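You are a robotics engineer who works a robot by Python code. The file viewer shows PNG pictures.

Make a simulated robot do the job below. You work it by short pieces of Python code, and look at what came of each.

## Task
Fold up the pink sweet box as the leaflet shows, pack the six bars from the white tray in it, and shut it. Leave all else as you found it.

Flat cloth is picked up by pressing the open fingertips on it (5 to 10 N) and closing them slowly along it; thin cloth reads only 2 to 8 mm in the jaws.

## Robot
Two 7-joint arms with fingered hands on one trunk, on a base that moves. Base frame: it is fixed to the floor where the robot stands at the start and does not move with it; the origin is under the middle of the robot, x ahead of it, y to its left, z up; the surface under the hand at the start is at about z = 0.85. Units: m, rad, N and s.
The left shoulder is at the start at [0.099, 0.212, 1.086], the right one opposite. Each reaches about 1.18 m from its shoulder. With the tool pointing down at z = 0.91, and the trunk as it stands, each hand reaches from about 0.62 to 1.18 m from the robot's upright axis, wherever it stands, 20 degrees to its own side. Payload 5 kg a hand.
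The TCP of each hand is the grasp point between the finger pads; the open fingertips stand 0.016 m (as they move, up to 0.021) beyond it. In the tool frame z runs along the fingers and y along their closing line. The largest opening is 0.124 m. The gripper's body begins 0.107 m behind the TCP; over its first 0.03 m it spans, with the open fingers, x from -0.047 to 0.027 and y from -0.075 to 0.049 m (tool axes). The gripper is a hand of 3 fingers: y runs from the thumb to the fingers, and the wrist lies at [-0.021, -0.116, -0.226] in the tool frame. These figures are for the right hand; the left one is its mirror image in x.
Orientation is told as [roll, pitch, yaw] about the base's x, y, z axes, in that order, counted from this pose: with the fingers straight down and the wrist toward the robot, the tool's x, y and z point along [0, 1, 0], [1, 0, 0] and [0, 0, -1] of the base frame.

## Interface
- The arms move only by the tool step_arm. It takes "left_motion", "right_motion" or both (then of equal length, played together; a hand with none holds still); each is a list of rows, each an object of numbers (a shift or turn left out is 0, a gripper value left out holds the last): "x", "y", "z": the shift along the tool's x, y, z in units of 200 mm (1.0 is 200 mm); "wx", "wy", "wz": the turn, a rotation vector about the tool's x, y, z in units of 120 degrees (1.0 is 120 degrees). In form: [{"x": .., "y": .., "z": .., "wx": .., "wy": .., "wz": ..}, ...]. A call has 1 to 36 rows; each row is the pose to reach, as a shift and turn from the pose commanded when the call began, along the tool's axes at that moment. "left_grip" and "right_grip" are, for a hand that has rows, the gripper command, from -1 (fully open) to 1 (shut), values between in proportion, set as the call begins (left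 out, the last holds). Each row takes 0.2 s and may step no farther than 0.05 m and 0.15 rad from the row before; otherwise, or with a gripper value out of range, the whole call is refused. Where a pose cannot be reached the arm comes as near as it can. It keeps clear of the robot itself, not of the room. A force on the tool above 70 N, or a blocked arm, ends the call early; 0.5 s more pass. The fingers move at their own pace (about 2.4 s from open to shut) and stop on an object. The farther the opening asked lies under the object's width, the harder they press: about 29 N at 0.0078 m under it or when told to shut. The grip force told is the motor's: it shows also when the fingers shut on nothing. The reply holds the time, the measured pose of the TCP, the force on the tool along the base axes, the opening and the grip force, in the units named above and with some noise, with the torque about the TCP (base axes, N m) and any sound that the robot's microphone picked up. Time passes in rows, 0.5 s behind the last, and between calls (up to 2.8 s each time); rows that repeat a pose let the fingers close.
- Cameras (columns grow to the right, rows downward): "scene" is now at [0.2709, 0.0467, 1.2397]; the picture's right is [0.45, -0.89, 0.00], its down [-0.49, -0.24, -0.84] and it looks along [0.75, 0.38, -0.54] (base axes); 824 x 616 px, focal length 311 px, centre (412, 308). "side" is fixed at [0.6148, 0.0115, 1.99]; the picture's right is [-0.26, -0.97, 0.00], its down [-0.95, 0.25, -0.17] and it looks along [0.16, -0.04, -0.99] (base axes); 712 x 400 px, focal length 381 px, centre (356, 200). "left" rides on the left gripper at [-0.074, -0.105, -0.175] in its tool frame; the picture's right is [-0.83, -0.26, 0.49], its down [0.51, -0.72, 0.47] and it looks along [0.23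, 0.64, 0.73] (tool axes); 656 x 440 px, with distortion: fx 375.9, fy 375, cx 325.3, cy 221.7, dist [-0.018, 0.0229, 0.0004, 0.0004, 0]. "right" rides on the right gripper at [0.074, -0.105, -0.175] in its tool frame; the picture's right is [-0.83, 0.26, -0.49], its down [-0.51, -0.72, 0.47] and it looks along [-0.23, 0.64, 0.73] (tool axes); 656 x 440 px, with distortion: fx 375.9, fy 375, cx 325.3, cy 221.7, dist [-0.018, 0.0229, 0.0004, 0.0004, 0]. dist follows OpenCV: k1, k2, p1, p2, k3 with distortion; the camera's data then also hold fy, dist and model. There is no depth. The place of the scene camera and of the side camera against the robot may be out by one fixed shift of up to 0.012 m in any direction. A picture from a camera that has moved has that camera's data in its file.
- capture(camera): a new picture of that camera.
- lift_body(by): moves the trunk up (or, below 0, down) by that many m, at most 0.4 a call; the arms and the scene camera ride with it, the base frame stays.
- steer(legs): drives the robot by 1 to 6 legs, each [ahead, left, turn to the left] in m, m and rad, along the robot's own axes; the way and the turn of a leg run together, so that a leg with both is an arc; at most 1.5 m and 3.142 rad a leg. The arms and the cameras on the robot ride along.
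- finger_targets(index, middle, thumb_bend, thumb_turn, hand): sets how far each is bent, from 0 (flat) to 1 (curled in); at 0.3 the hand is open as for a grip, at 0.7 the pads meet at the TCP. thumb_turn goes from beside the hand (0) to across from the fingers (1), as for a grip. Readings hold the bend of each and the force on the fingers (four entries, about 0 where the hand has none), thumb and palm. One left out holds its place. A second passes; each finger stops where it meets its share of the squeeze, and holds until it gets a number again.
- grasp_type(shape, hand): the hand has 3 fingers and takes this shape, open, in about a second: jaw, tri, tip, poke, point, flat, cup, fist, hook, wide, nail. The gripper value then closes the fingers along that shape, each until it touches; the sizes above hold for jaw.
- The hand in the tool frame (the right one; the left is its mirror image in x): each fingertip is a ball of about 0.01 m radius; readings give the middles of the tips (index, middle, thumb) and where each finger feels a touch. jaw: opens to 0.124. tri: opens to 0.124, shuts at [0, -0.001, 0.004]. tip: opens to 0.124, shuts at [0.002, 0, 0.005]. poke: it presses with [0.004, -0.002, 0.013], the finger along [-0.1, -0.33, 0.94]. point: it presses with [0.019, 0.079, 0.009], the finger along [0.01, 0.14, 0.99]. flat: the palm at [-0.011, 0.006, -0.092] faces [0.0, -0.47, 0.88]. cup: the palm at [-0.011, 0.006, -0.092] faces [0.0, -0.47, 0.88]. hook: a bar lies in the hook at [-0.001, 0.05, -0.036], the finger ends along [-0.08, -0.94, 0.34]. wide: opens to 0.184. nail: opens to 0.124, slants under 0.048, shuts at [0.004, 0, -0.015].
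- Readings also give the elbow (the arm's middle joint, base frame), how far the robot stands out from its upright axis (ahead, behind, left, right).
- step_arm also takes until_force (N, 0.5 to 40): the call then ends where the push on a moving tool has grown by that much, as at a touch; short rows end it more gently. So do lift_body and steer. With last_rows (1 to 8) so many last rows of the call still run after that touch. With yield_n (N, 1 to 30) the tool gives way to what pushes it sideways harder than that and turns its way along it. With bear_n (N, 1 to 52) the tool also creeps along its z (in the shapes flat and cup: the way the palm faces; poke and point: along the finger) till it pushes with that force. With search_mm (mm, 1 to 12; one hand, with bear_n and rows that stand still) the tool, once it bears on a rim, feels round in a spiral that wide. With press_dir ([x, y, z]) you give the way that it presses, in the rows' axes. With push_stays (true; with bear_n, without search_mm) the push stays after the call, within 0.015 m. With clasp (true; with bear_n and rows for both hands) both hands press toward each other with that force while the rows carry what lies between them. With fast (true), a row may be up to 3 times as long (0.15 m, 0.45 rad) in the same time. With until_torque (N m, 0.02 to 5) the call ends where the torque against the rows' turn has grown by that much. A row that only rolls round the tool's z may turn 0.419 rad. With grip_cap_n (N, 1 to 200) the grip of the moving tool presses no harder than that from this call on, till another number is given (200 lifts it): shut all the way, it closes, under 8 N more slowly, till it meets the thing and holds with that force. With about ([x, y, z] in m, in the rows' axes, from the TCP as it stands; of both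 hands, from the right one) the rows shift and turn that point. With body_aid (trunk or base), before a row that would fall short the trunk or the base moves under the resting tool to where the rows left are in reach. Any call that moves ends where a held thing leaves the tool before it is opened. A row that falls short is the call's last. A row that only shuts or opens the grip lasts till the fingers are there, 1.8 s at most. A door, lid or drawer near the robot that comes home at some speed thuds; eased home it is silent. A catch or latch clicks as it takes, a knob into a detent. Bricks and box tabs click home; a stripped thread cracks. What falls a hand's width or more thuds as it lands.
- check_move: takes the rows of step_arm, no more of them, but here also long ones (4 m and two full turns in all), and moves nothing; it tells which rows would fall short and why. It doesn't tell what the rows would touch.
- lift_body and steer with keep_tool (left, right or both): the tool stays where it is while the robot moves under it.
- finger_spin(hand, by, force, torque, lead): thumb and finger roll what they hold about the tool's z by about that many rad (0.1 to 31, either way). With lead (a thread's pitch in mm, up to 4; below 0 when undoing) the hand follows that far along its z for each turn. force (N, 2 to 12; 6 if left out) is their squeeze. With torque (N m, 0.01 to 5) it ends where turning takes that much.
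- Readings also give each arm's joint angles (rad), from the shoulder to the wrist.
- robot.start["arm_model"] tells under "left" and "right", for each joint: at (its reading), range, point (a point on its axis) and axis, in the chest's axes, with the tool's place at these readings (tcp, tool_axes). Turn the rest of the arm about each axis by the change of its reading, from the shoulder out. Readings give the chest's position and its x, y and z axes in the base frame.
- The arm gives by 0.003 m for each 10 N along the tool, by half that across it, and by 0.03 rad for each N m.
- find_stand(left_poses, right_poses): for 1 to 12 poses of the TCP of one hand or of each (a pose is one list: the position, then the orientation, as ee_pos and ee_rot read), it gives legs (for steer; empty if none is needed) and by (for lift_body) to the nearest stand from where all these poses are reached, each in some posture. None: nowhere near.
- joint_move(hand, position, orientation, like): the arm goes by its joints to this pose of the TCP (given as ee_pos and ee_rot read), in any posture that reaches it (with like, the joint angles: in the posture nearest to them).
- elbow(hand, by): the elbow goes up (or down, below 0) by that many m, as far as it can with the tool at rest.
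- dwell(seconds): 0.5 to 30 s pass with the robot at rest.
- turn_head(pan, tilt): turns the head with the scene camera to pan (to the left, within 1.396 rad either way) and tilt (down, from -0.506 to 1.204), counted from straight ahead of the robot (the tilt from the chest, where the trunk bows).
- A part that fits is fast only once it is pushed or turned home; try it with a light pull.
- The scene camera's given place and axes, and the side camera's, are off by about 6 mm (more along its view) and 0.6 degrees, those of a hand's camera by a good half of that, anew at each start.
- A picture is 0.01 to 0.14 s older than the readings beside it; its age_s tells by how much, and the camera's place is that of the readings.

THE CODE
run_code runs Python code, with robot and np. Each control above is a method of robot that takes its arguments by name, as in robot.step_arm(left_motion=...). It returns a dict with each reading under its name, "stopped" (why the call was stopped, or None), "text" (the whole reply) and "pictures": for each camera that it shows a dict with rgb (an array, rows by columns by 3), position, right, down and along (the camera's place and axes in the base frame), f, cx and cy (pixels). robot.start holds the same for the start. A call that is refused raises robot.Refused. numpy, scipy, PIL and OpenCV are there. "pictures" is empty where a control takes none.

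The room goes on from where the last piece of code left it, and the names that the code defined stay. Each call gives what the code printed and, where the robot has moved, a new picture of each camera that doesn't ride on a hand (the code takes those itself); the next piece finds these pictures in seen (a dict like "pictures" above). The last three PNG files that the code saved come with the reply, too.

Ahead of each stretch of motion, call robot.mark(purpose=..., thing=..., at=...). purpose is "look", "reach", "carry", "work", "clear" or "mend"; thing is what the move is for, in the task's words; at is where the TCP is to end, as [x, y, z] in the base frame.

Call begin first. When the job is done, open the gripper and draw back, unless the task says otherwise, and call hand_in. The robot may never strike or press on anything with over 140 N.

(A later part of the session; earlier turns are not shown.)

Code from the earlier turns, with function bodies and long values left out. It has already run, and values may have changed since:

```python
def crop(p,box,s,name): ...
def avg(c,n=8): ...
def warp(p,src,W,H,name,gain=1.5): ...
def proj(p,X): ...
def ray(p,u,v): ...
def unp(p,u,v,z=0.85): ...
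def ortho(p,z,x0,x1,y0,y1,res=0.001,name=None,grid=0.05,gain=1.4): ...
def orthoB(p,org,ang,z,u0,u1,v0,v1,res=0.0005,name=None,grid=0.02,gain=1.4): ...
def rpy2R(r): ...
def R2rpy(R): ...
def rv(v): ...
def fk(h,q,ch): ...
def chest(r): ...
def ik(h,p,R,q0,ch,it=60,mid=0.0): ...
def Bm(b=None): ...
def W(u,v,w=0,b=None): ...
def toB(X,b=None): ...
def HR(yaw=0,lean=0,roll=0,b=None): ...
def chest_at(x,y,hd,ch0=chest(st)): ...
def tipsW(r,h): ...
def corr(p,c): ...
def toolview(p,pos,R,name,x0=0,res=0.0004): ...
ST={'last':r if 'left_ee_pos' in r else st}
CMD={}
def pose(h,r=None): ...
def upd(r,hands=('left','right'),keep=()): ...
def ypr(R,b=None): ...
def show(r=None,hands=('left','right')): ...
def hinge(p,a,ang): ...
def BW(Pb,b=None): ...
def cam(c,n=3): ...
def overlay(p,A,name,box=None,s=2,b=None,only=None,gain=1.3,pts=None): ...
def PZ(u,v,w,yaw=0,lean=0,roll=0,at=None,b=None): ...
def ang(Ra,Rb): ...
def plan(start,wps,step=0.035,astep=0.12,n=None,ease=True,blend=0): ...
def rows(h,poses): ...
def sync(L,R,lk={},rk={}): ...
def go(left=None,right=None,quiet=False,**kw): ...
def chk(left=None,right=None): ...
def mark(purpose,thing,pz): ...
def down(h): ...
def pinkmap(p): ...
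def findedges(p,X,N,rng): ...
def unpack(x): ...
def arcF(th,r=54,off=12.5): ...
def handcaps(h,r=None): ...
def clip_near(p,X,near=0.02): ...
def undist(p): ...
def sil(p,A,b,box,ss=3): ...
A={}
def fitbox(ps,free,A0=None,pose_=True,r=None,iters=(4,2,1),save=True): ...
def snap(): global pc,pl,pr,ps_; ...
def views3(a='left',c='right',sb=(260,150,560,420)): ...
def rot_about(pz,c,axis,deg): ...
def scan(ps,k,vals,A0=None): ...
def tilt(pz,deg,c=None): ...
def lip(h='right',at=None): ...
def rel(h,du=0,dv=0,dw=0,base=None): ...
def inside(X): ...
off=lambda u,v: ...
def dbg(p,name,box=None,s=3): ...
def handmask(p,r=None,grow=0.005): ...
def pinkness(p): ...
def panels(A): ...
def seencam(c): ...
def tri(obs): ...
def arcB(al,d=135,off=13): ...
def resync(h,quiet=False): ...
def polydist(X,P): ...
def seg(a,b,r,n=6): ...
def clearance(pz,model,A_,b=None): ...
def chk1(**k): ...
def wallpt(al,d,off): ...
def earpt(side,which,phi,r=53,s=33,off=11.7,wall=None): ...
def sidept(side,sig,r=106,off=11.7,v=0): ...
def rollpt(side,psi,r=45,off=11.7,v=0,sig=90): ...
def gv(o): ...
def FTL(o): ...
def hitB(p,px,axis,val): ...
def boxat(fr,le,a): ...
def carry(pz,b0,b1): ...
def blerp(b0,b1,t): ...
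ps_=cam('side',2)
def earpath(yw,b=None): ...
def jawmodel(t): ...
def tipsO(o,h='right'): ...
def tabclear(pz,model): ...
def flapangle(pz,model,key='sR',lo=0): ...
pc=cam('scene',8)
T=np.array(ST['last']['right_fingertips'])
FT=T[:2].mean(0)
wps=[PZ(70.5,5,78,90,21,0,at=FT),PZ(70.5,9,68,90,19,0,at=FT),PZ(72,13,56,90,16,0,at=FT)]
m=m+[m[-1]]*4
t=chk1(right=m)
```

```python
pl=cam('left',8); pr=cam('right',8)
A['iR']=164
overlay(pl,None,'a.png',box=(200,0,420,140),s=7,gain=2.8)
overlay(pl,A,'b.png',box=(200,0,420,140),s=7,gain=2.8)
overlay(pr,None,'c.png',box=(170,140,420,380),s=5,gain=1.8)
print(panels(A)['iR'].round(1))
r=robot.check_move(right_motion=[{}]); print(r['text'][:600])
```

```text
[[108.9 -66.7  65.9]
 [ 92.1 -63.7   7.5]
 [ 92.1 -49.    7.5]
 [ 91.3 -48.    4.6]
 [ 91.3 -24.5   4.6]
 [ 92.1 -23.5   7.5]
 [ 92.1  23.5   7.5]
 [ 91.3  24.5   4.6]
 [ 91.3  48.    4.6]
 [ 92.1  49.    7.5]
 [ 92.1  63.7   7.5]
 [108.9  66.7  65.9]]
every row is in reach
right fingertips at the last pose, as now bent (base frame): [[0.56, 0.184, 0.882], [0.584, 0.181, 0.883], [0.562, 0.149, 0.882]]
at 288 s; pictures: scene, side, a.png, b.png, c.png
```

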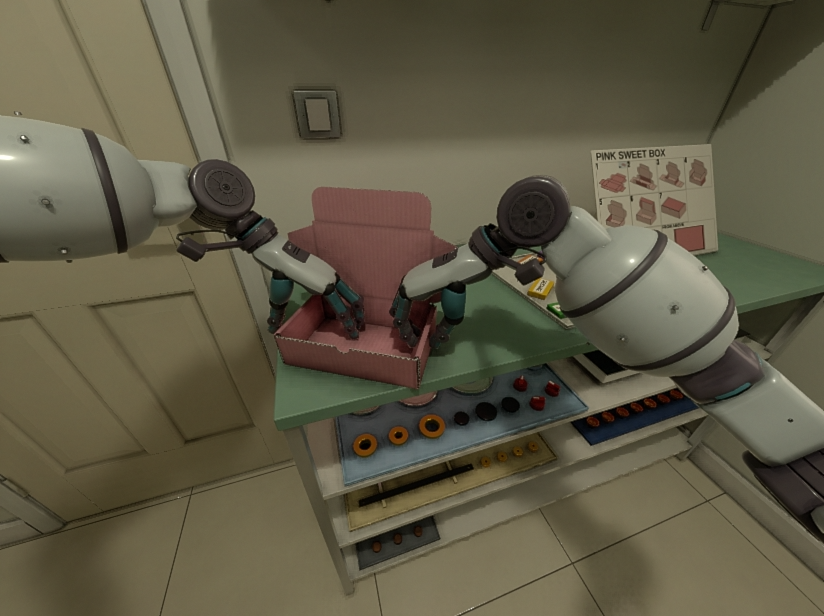

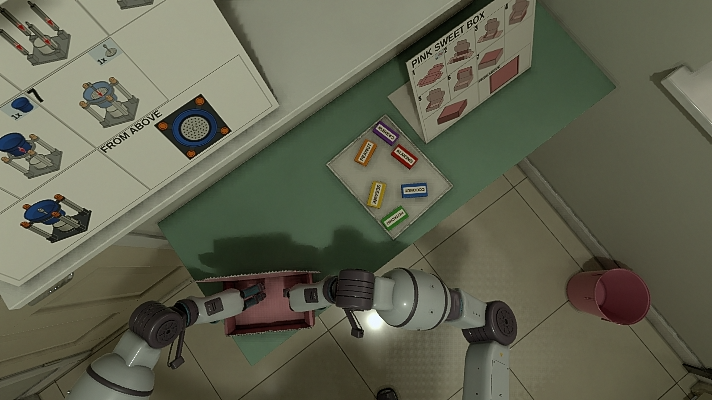

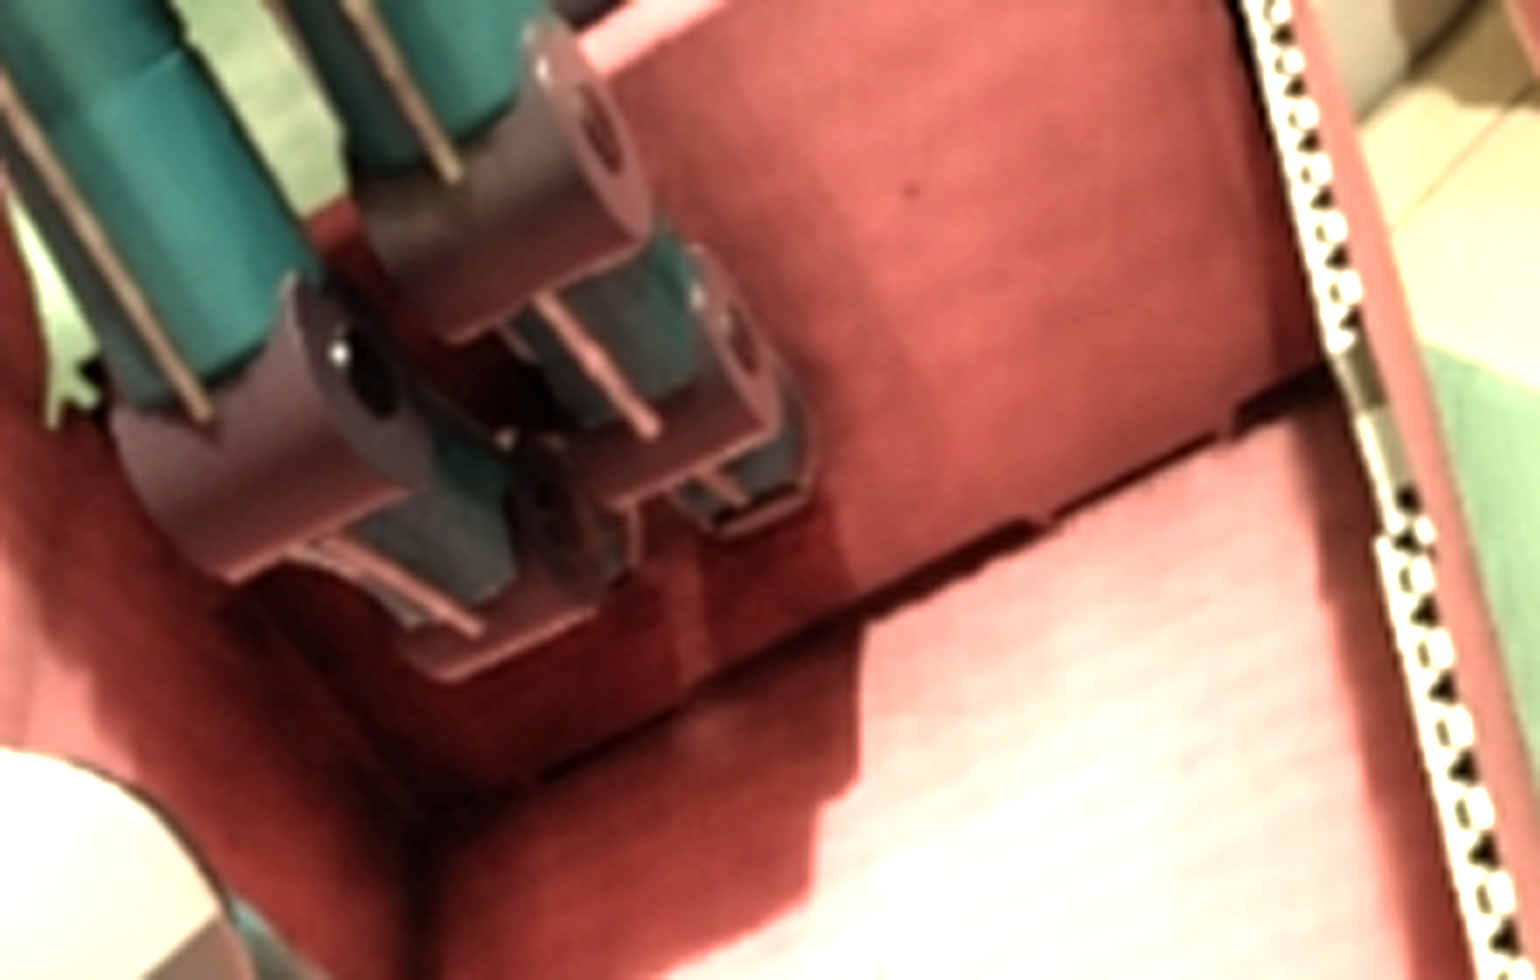

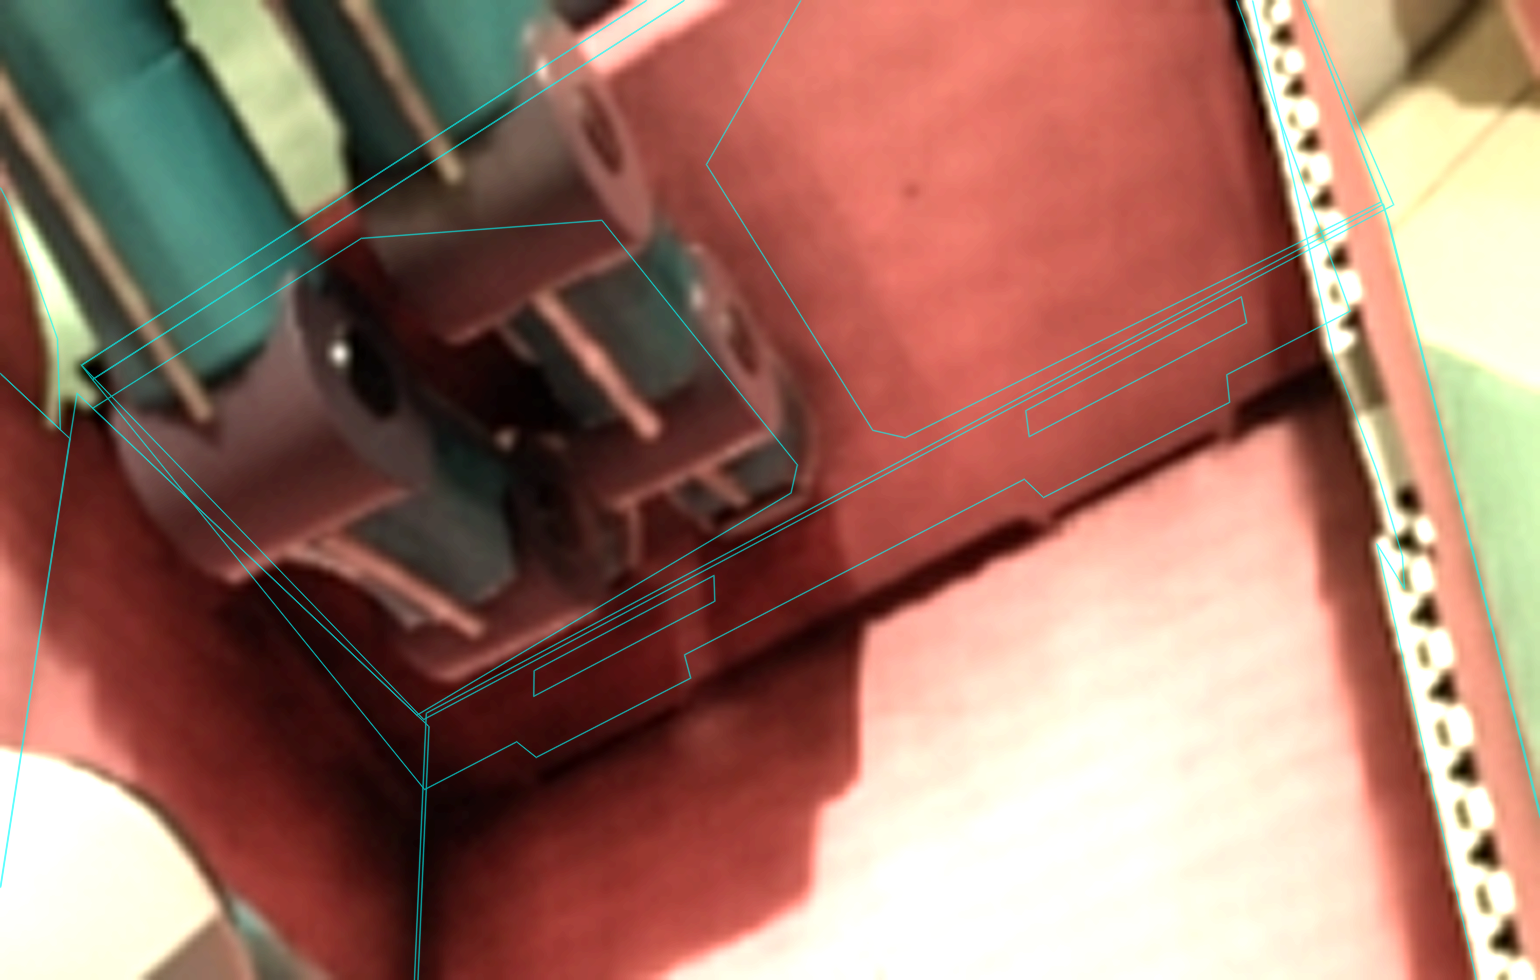

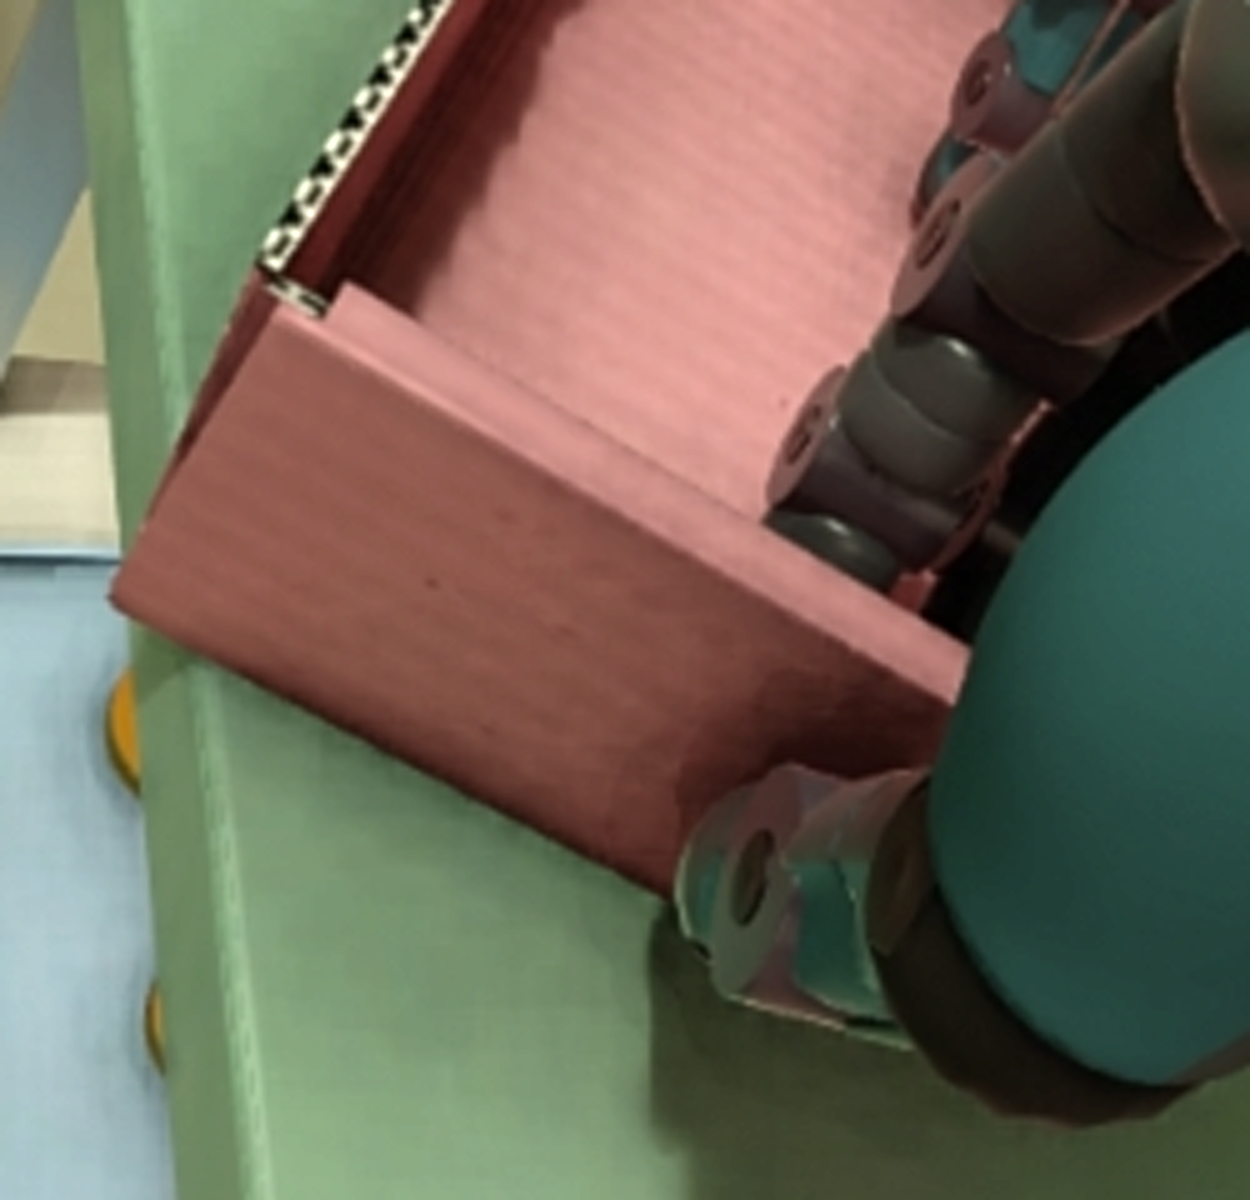

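```python
m=plan(CMD['right'],[PZ(115,10,32,90,20)],n=7)
m=m+[m[-1]]*2
t=chk1(right=m); print(t)
if 'every row' in t:
    mark('work','right inner wall of the box',m[-1])
    r=go(right=m)
    A['iR']=178
    snap()
    overlay(pl,A,'a.png',box=(200,0,420,140),s=7,gain=2.8)
    overlay(pr,None,'c.png',box=(170,140,420,380),s=5,gain=1.8)
    overlay(pc,A,'b.png',box=(250,230,600,440),s=4)
```

```text
every row is in reach
t 289.7 stopped: None
right B [117.5   9.1  30.1] ylr [89.6 19.6 -0.2] F(B) [ 6.3 -1.4 -1. ] open 0.0167 grip 29.2 wide q [ 1.4   0.66 -0.58  2.    1.49 -1.23 -0.38]
    tipsB [[97.9, 2.0, 32.6], [96.7, 24.5, 34.0], [122.3, 8.7, 27.8]] ff [11.1, 4.2, 0.0, 0.0, 22.2, 0.0]
  > left_touch: [-, [0.0128, 0.0746, 0.0165], -]
  > right_touch: [[0.008, 0.0128, 0.0017], [-0.0148, 0.0137, -0.0006], [0.0012, 0.0015, 0.004]]
  > right joints allow a turn about the tool's z of: [2.967, -2.967]
at 290 s; pictures: scene, side, a.png, c.png, b.png
```

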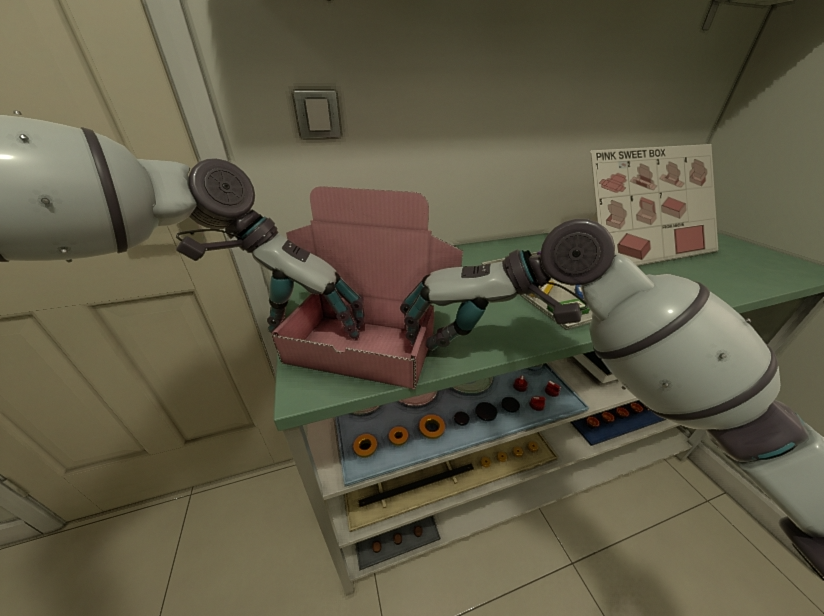

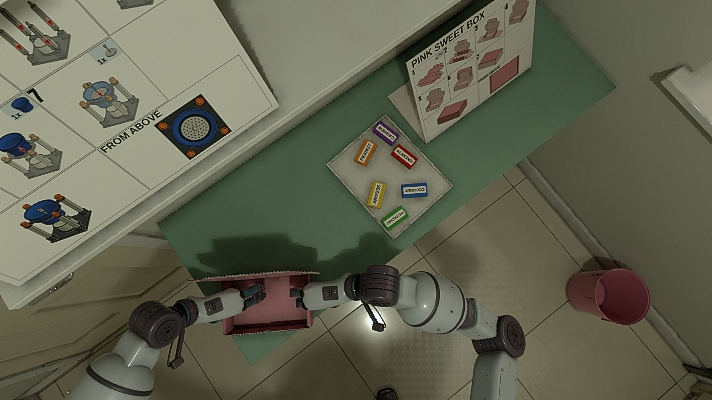

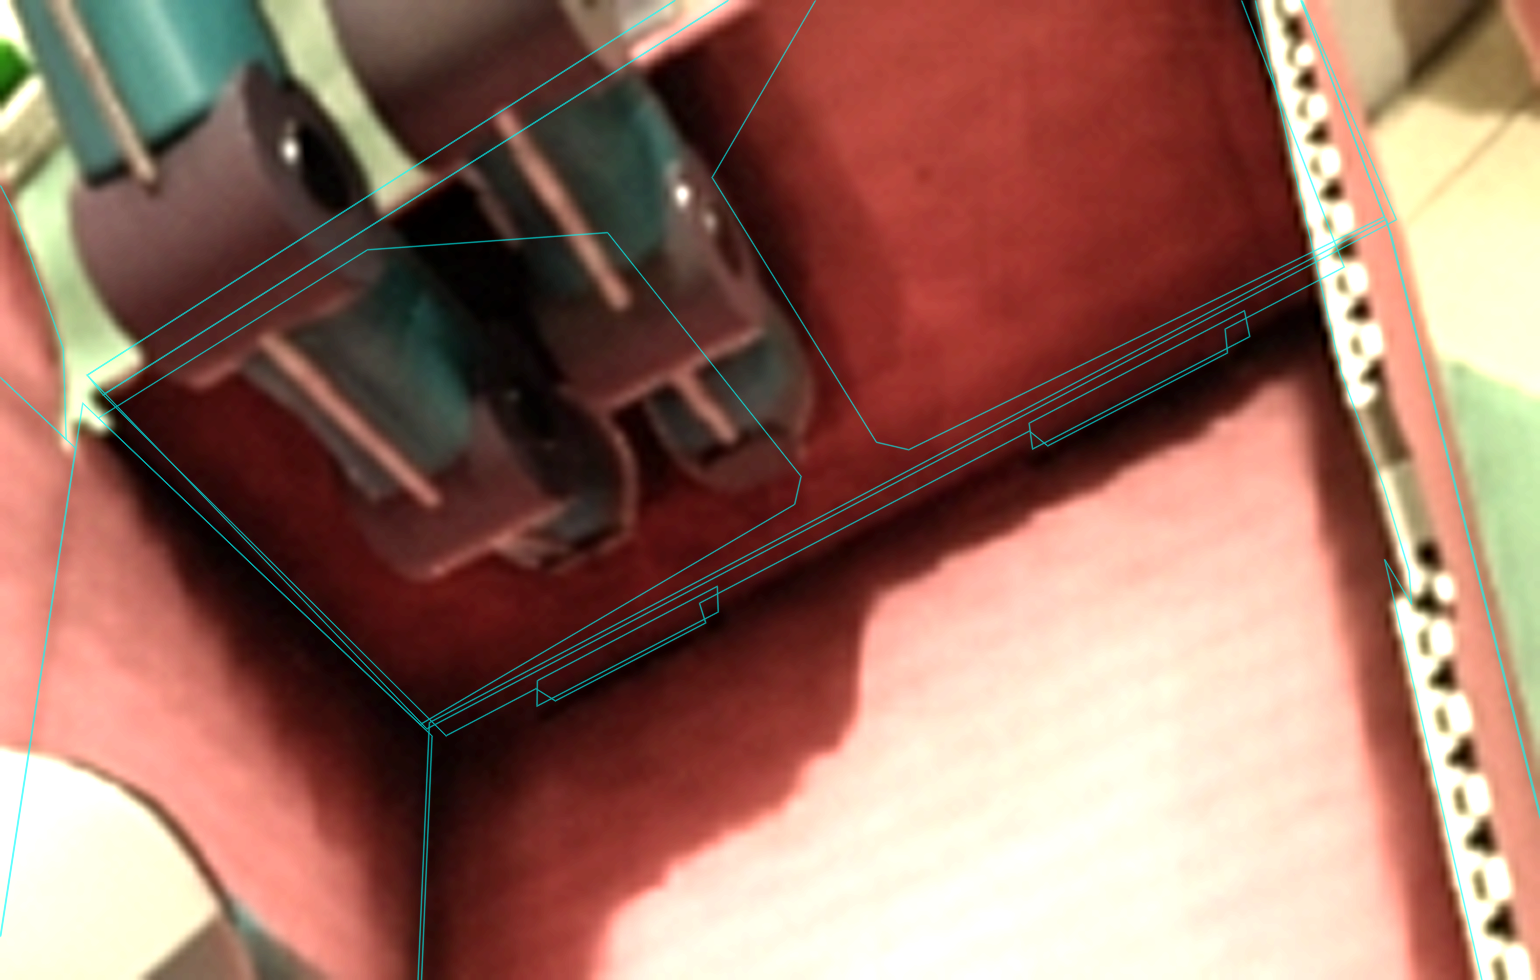

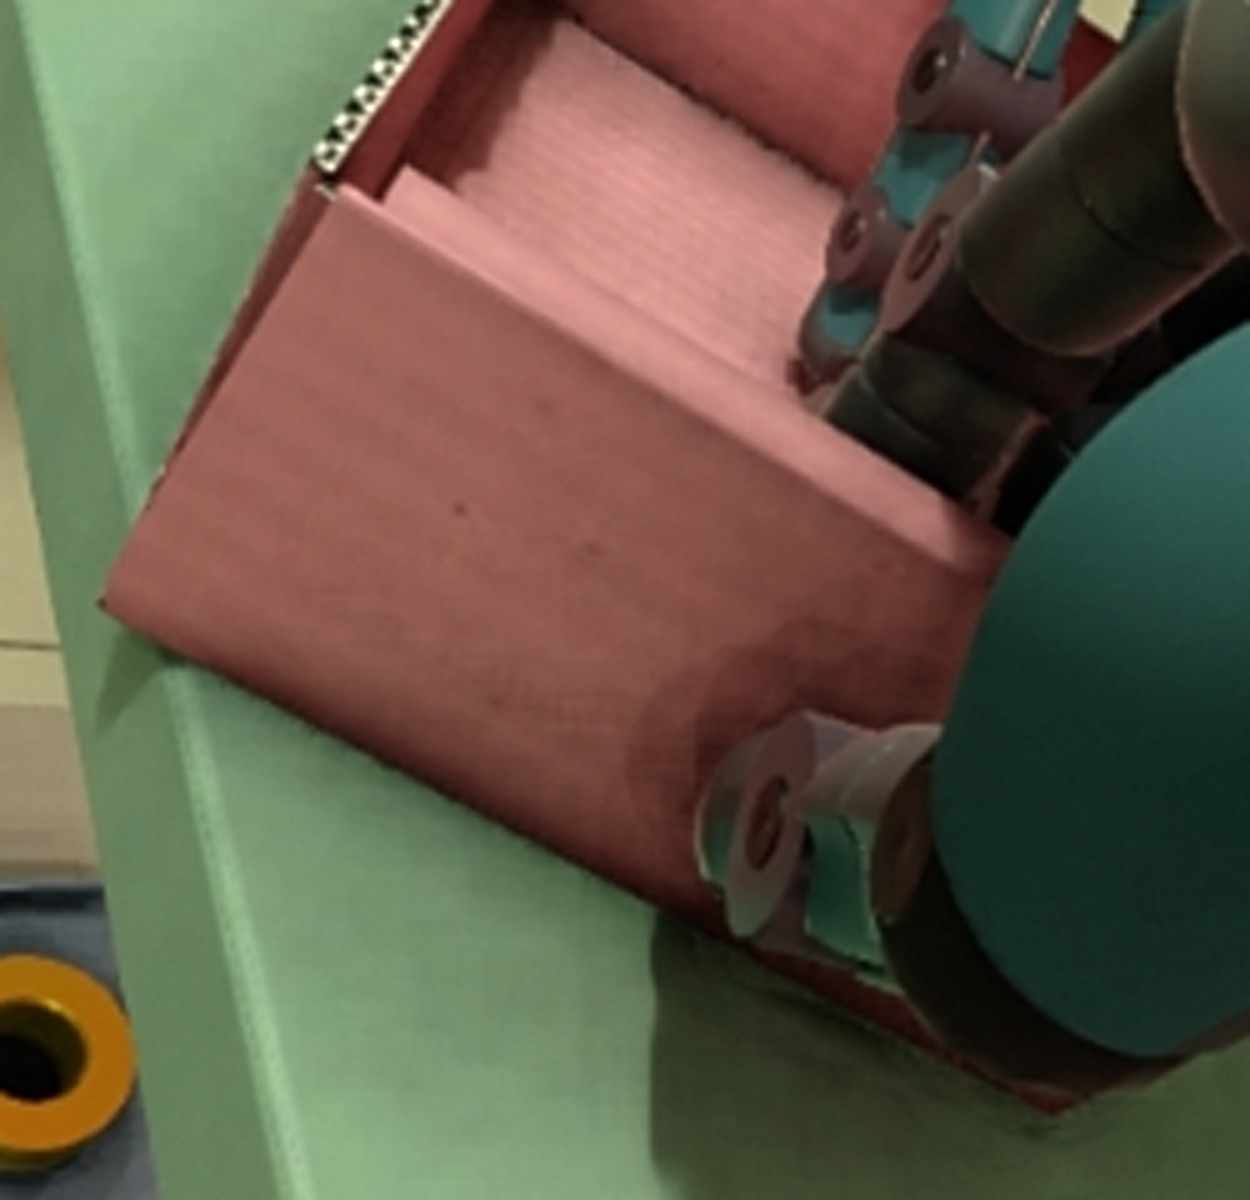

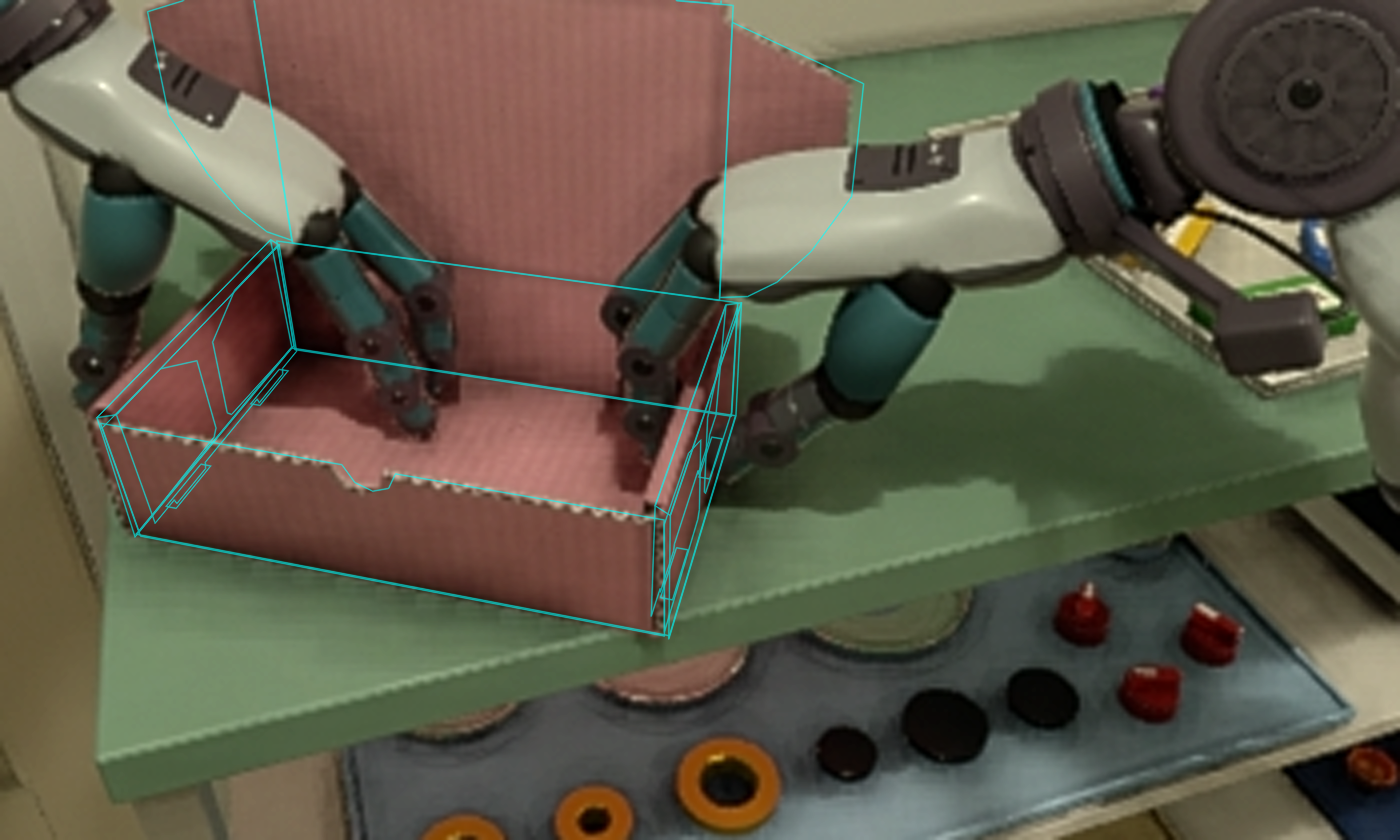

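```python
A['iR']=179
fitbox([pl,pc,ps_],['b'])
p,R=pose('right'); PC=np.array([0,0.007,0.002]); c=toB(p+R@PC); print('pinch centre',c.round(1), ypr(R).round(1))
m=plan(CMD['right'],[PZ(c[0]+0.7,c[1],c[2]-0.5,90,4,at=PC),PZ(c[0]+0.7,c[1],c[2]-1.5,90,-12,at=PC)],n=9)
t=chk1(right=m); print(t)
if 'every row' in t:
    mark('work','right inner wall of the box',m[-1])
    r=go(right=m)
    snap()
    overlay(pl,None,'a.png',box=(200,0,420,140),s=7,gain=2.8)
    overlay(pr,None,'c.png',box=(170,140,420,380),s=5,gain=1.8)
    overlay(pc,A,'b.png',box=(250,230,600,440),s=4)
```

```text
shift [-4.2 -0. ] turn -0.61 {'b': 87.3} info [2.96 4.21 2.4  5.31]
pinch centre [114.3  10.5  30.6] [90.2 19.6 -0.2]
every row is in reach
t 292.0 stopped: None
right B [121.5   9.6  33.2] ylr [ 89.8 -11.3  -0.5] F(B) [-0.2  1.5  2.9] open 0.0132 grip 28.9 wide q [ 1.73  0.54 -0.85  1.9   1.36 -1.66 -0.16]
    tipsB [[104.2, 0.2, 26.1], [104.7, 24.5, 28.6], [127.6, 9.3, 31.5]] ff [13.9, 7.4, 0.0, 0.0, 21.6, 0.0]
  > left_touch: [-, [0.014, 0.0771, 0.0137], -]
  > right_touch: [[0.0089, 0.0102, 0.0045], [-0.0143, 0.0112, 0.0033], [0.0001, 0.001, 0.0013]]
  > right joints allow a turn about the tool's z of: [3.316, -2.793]
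  > heard: click, click
at 292 s; pictures: scene, side, a.png, c.png, b.png
```

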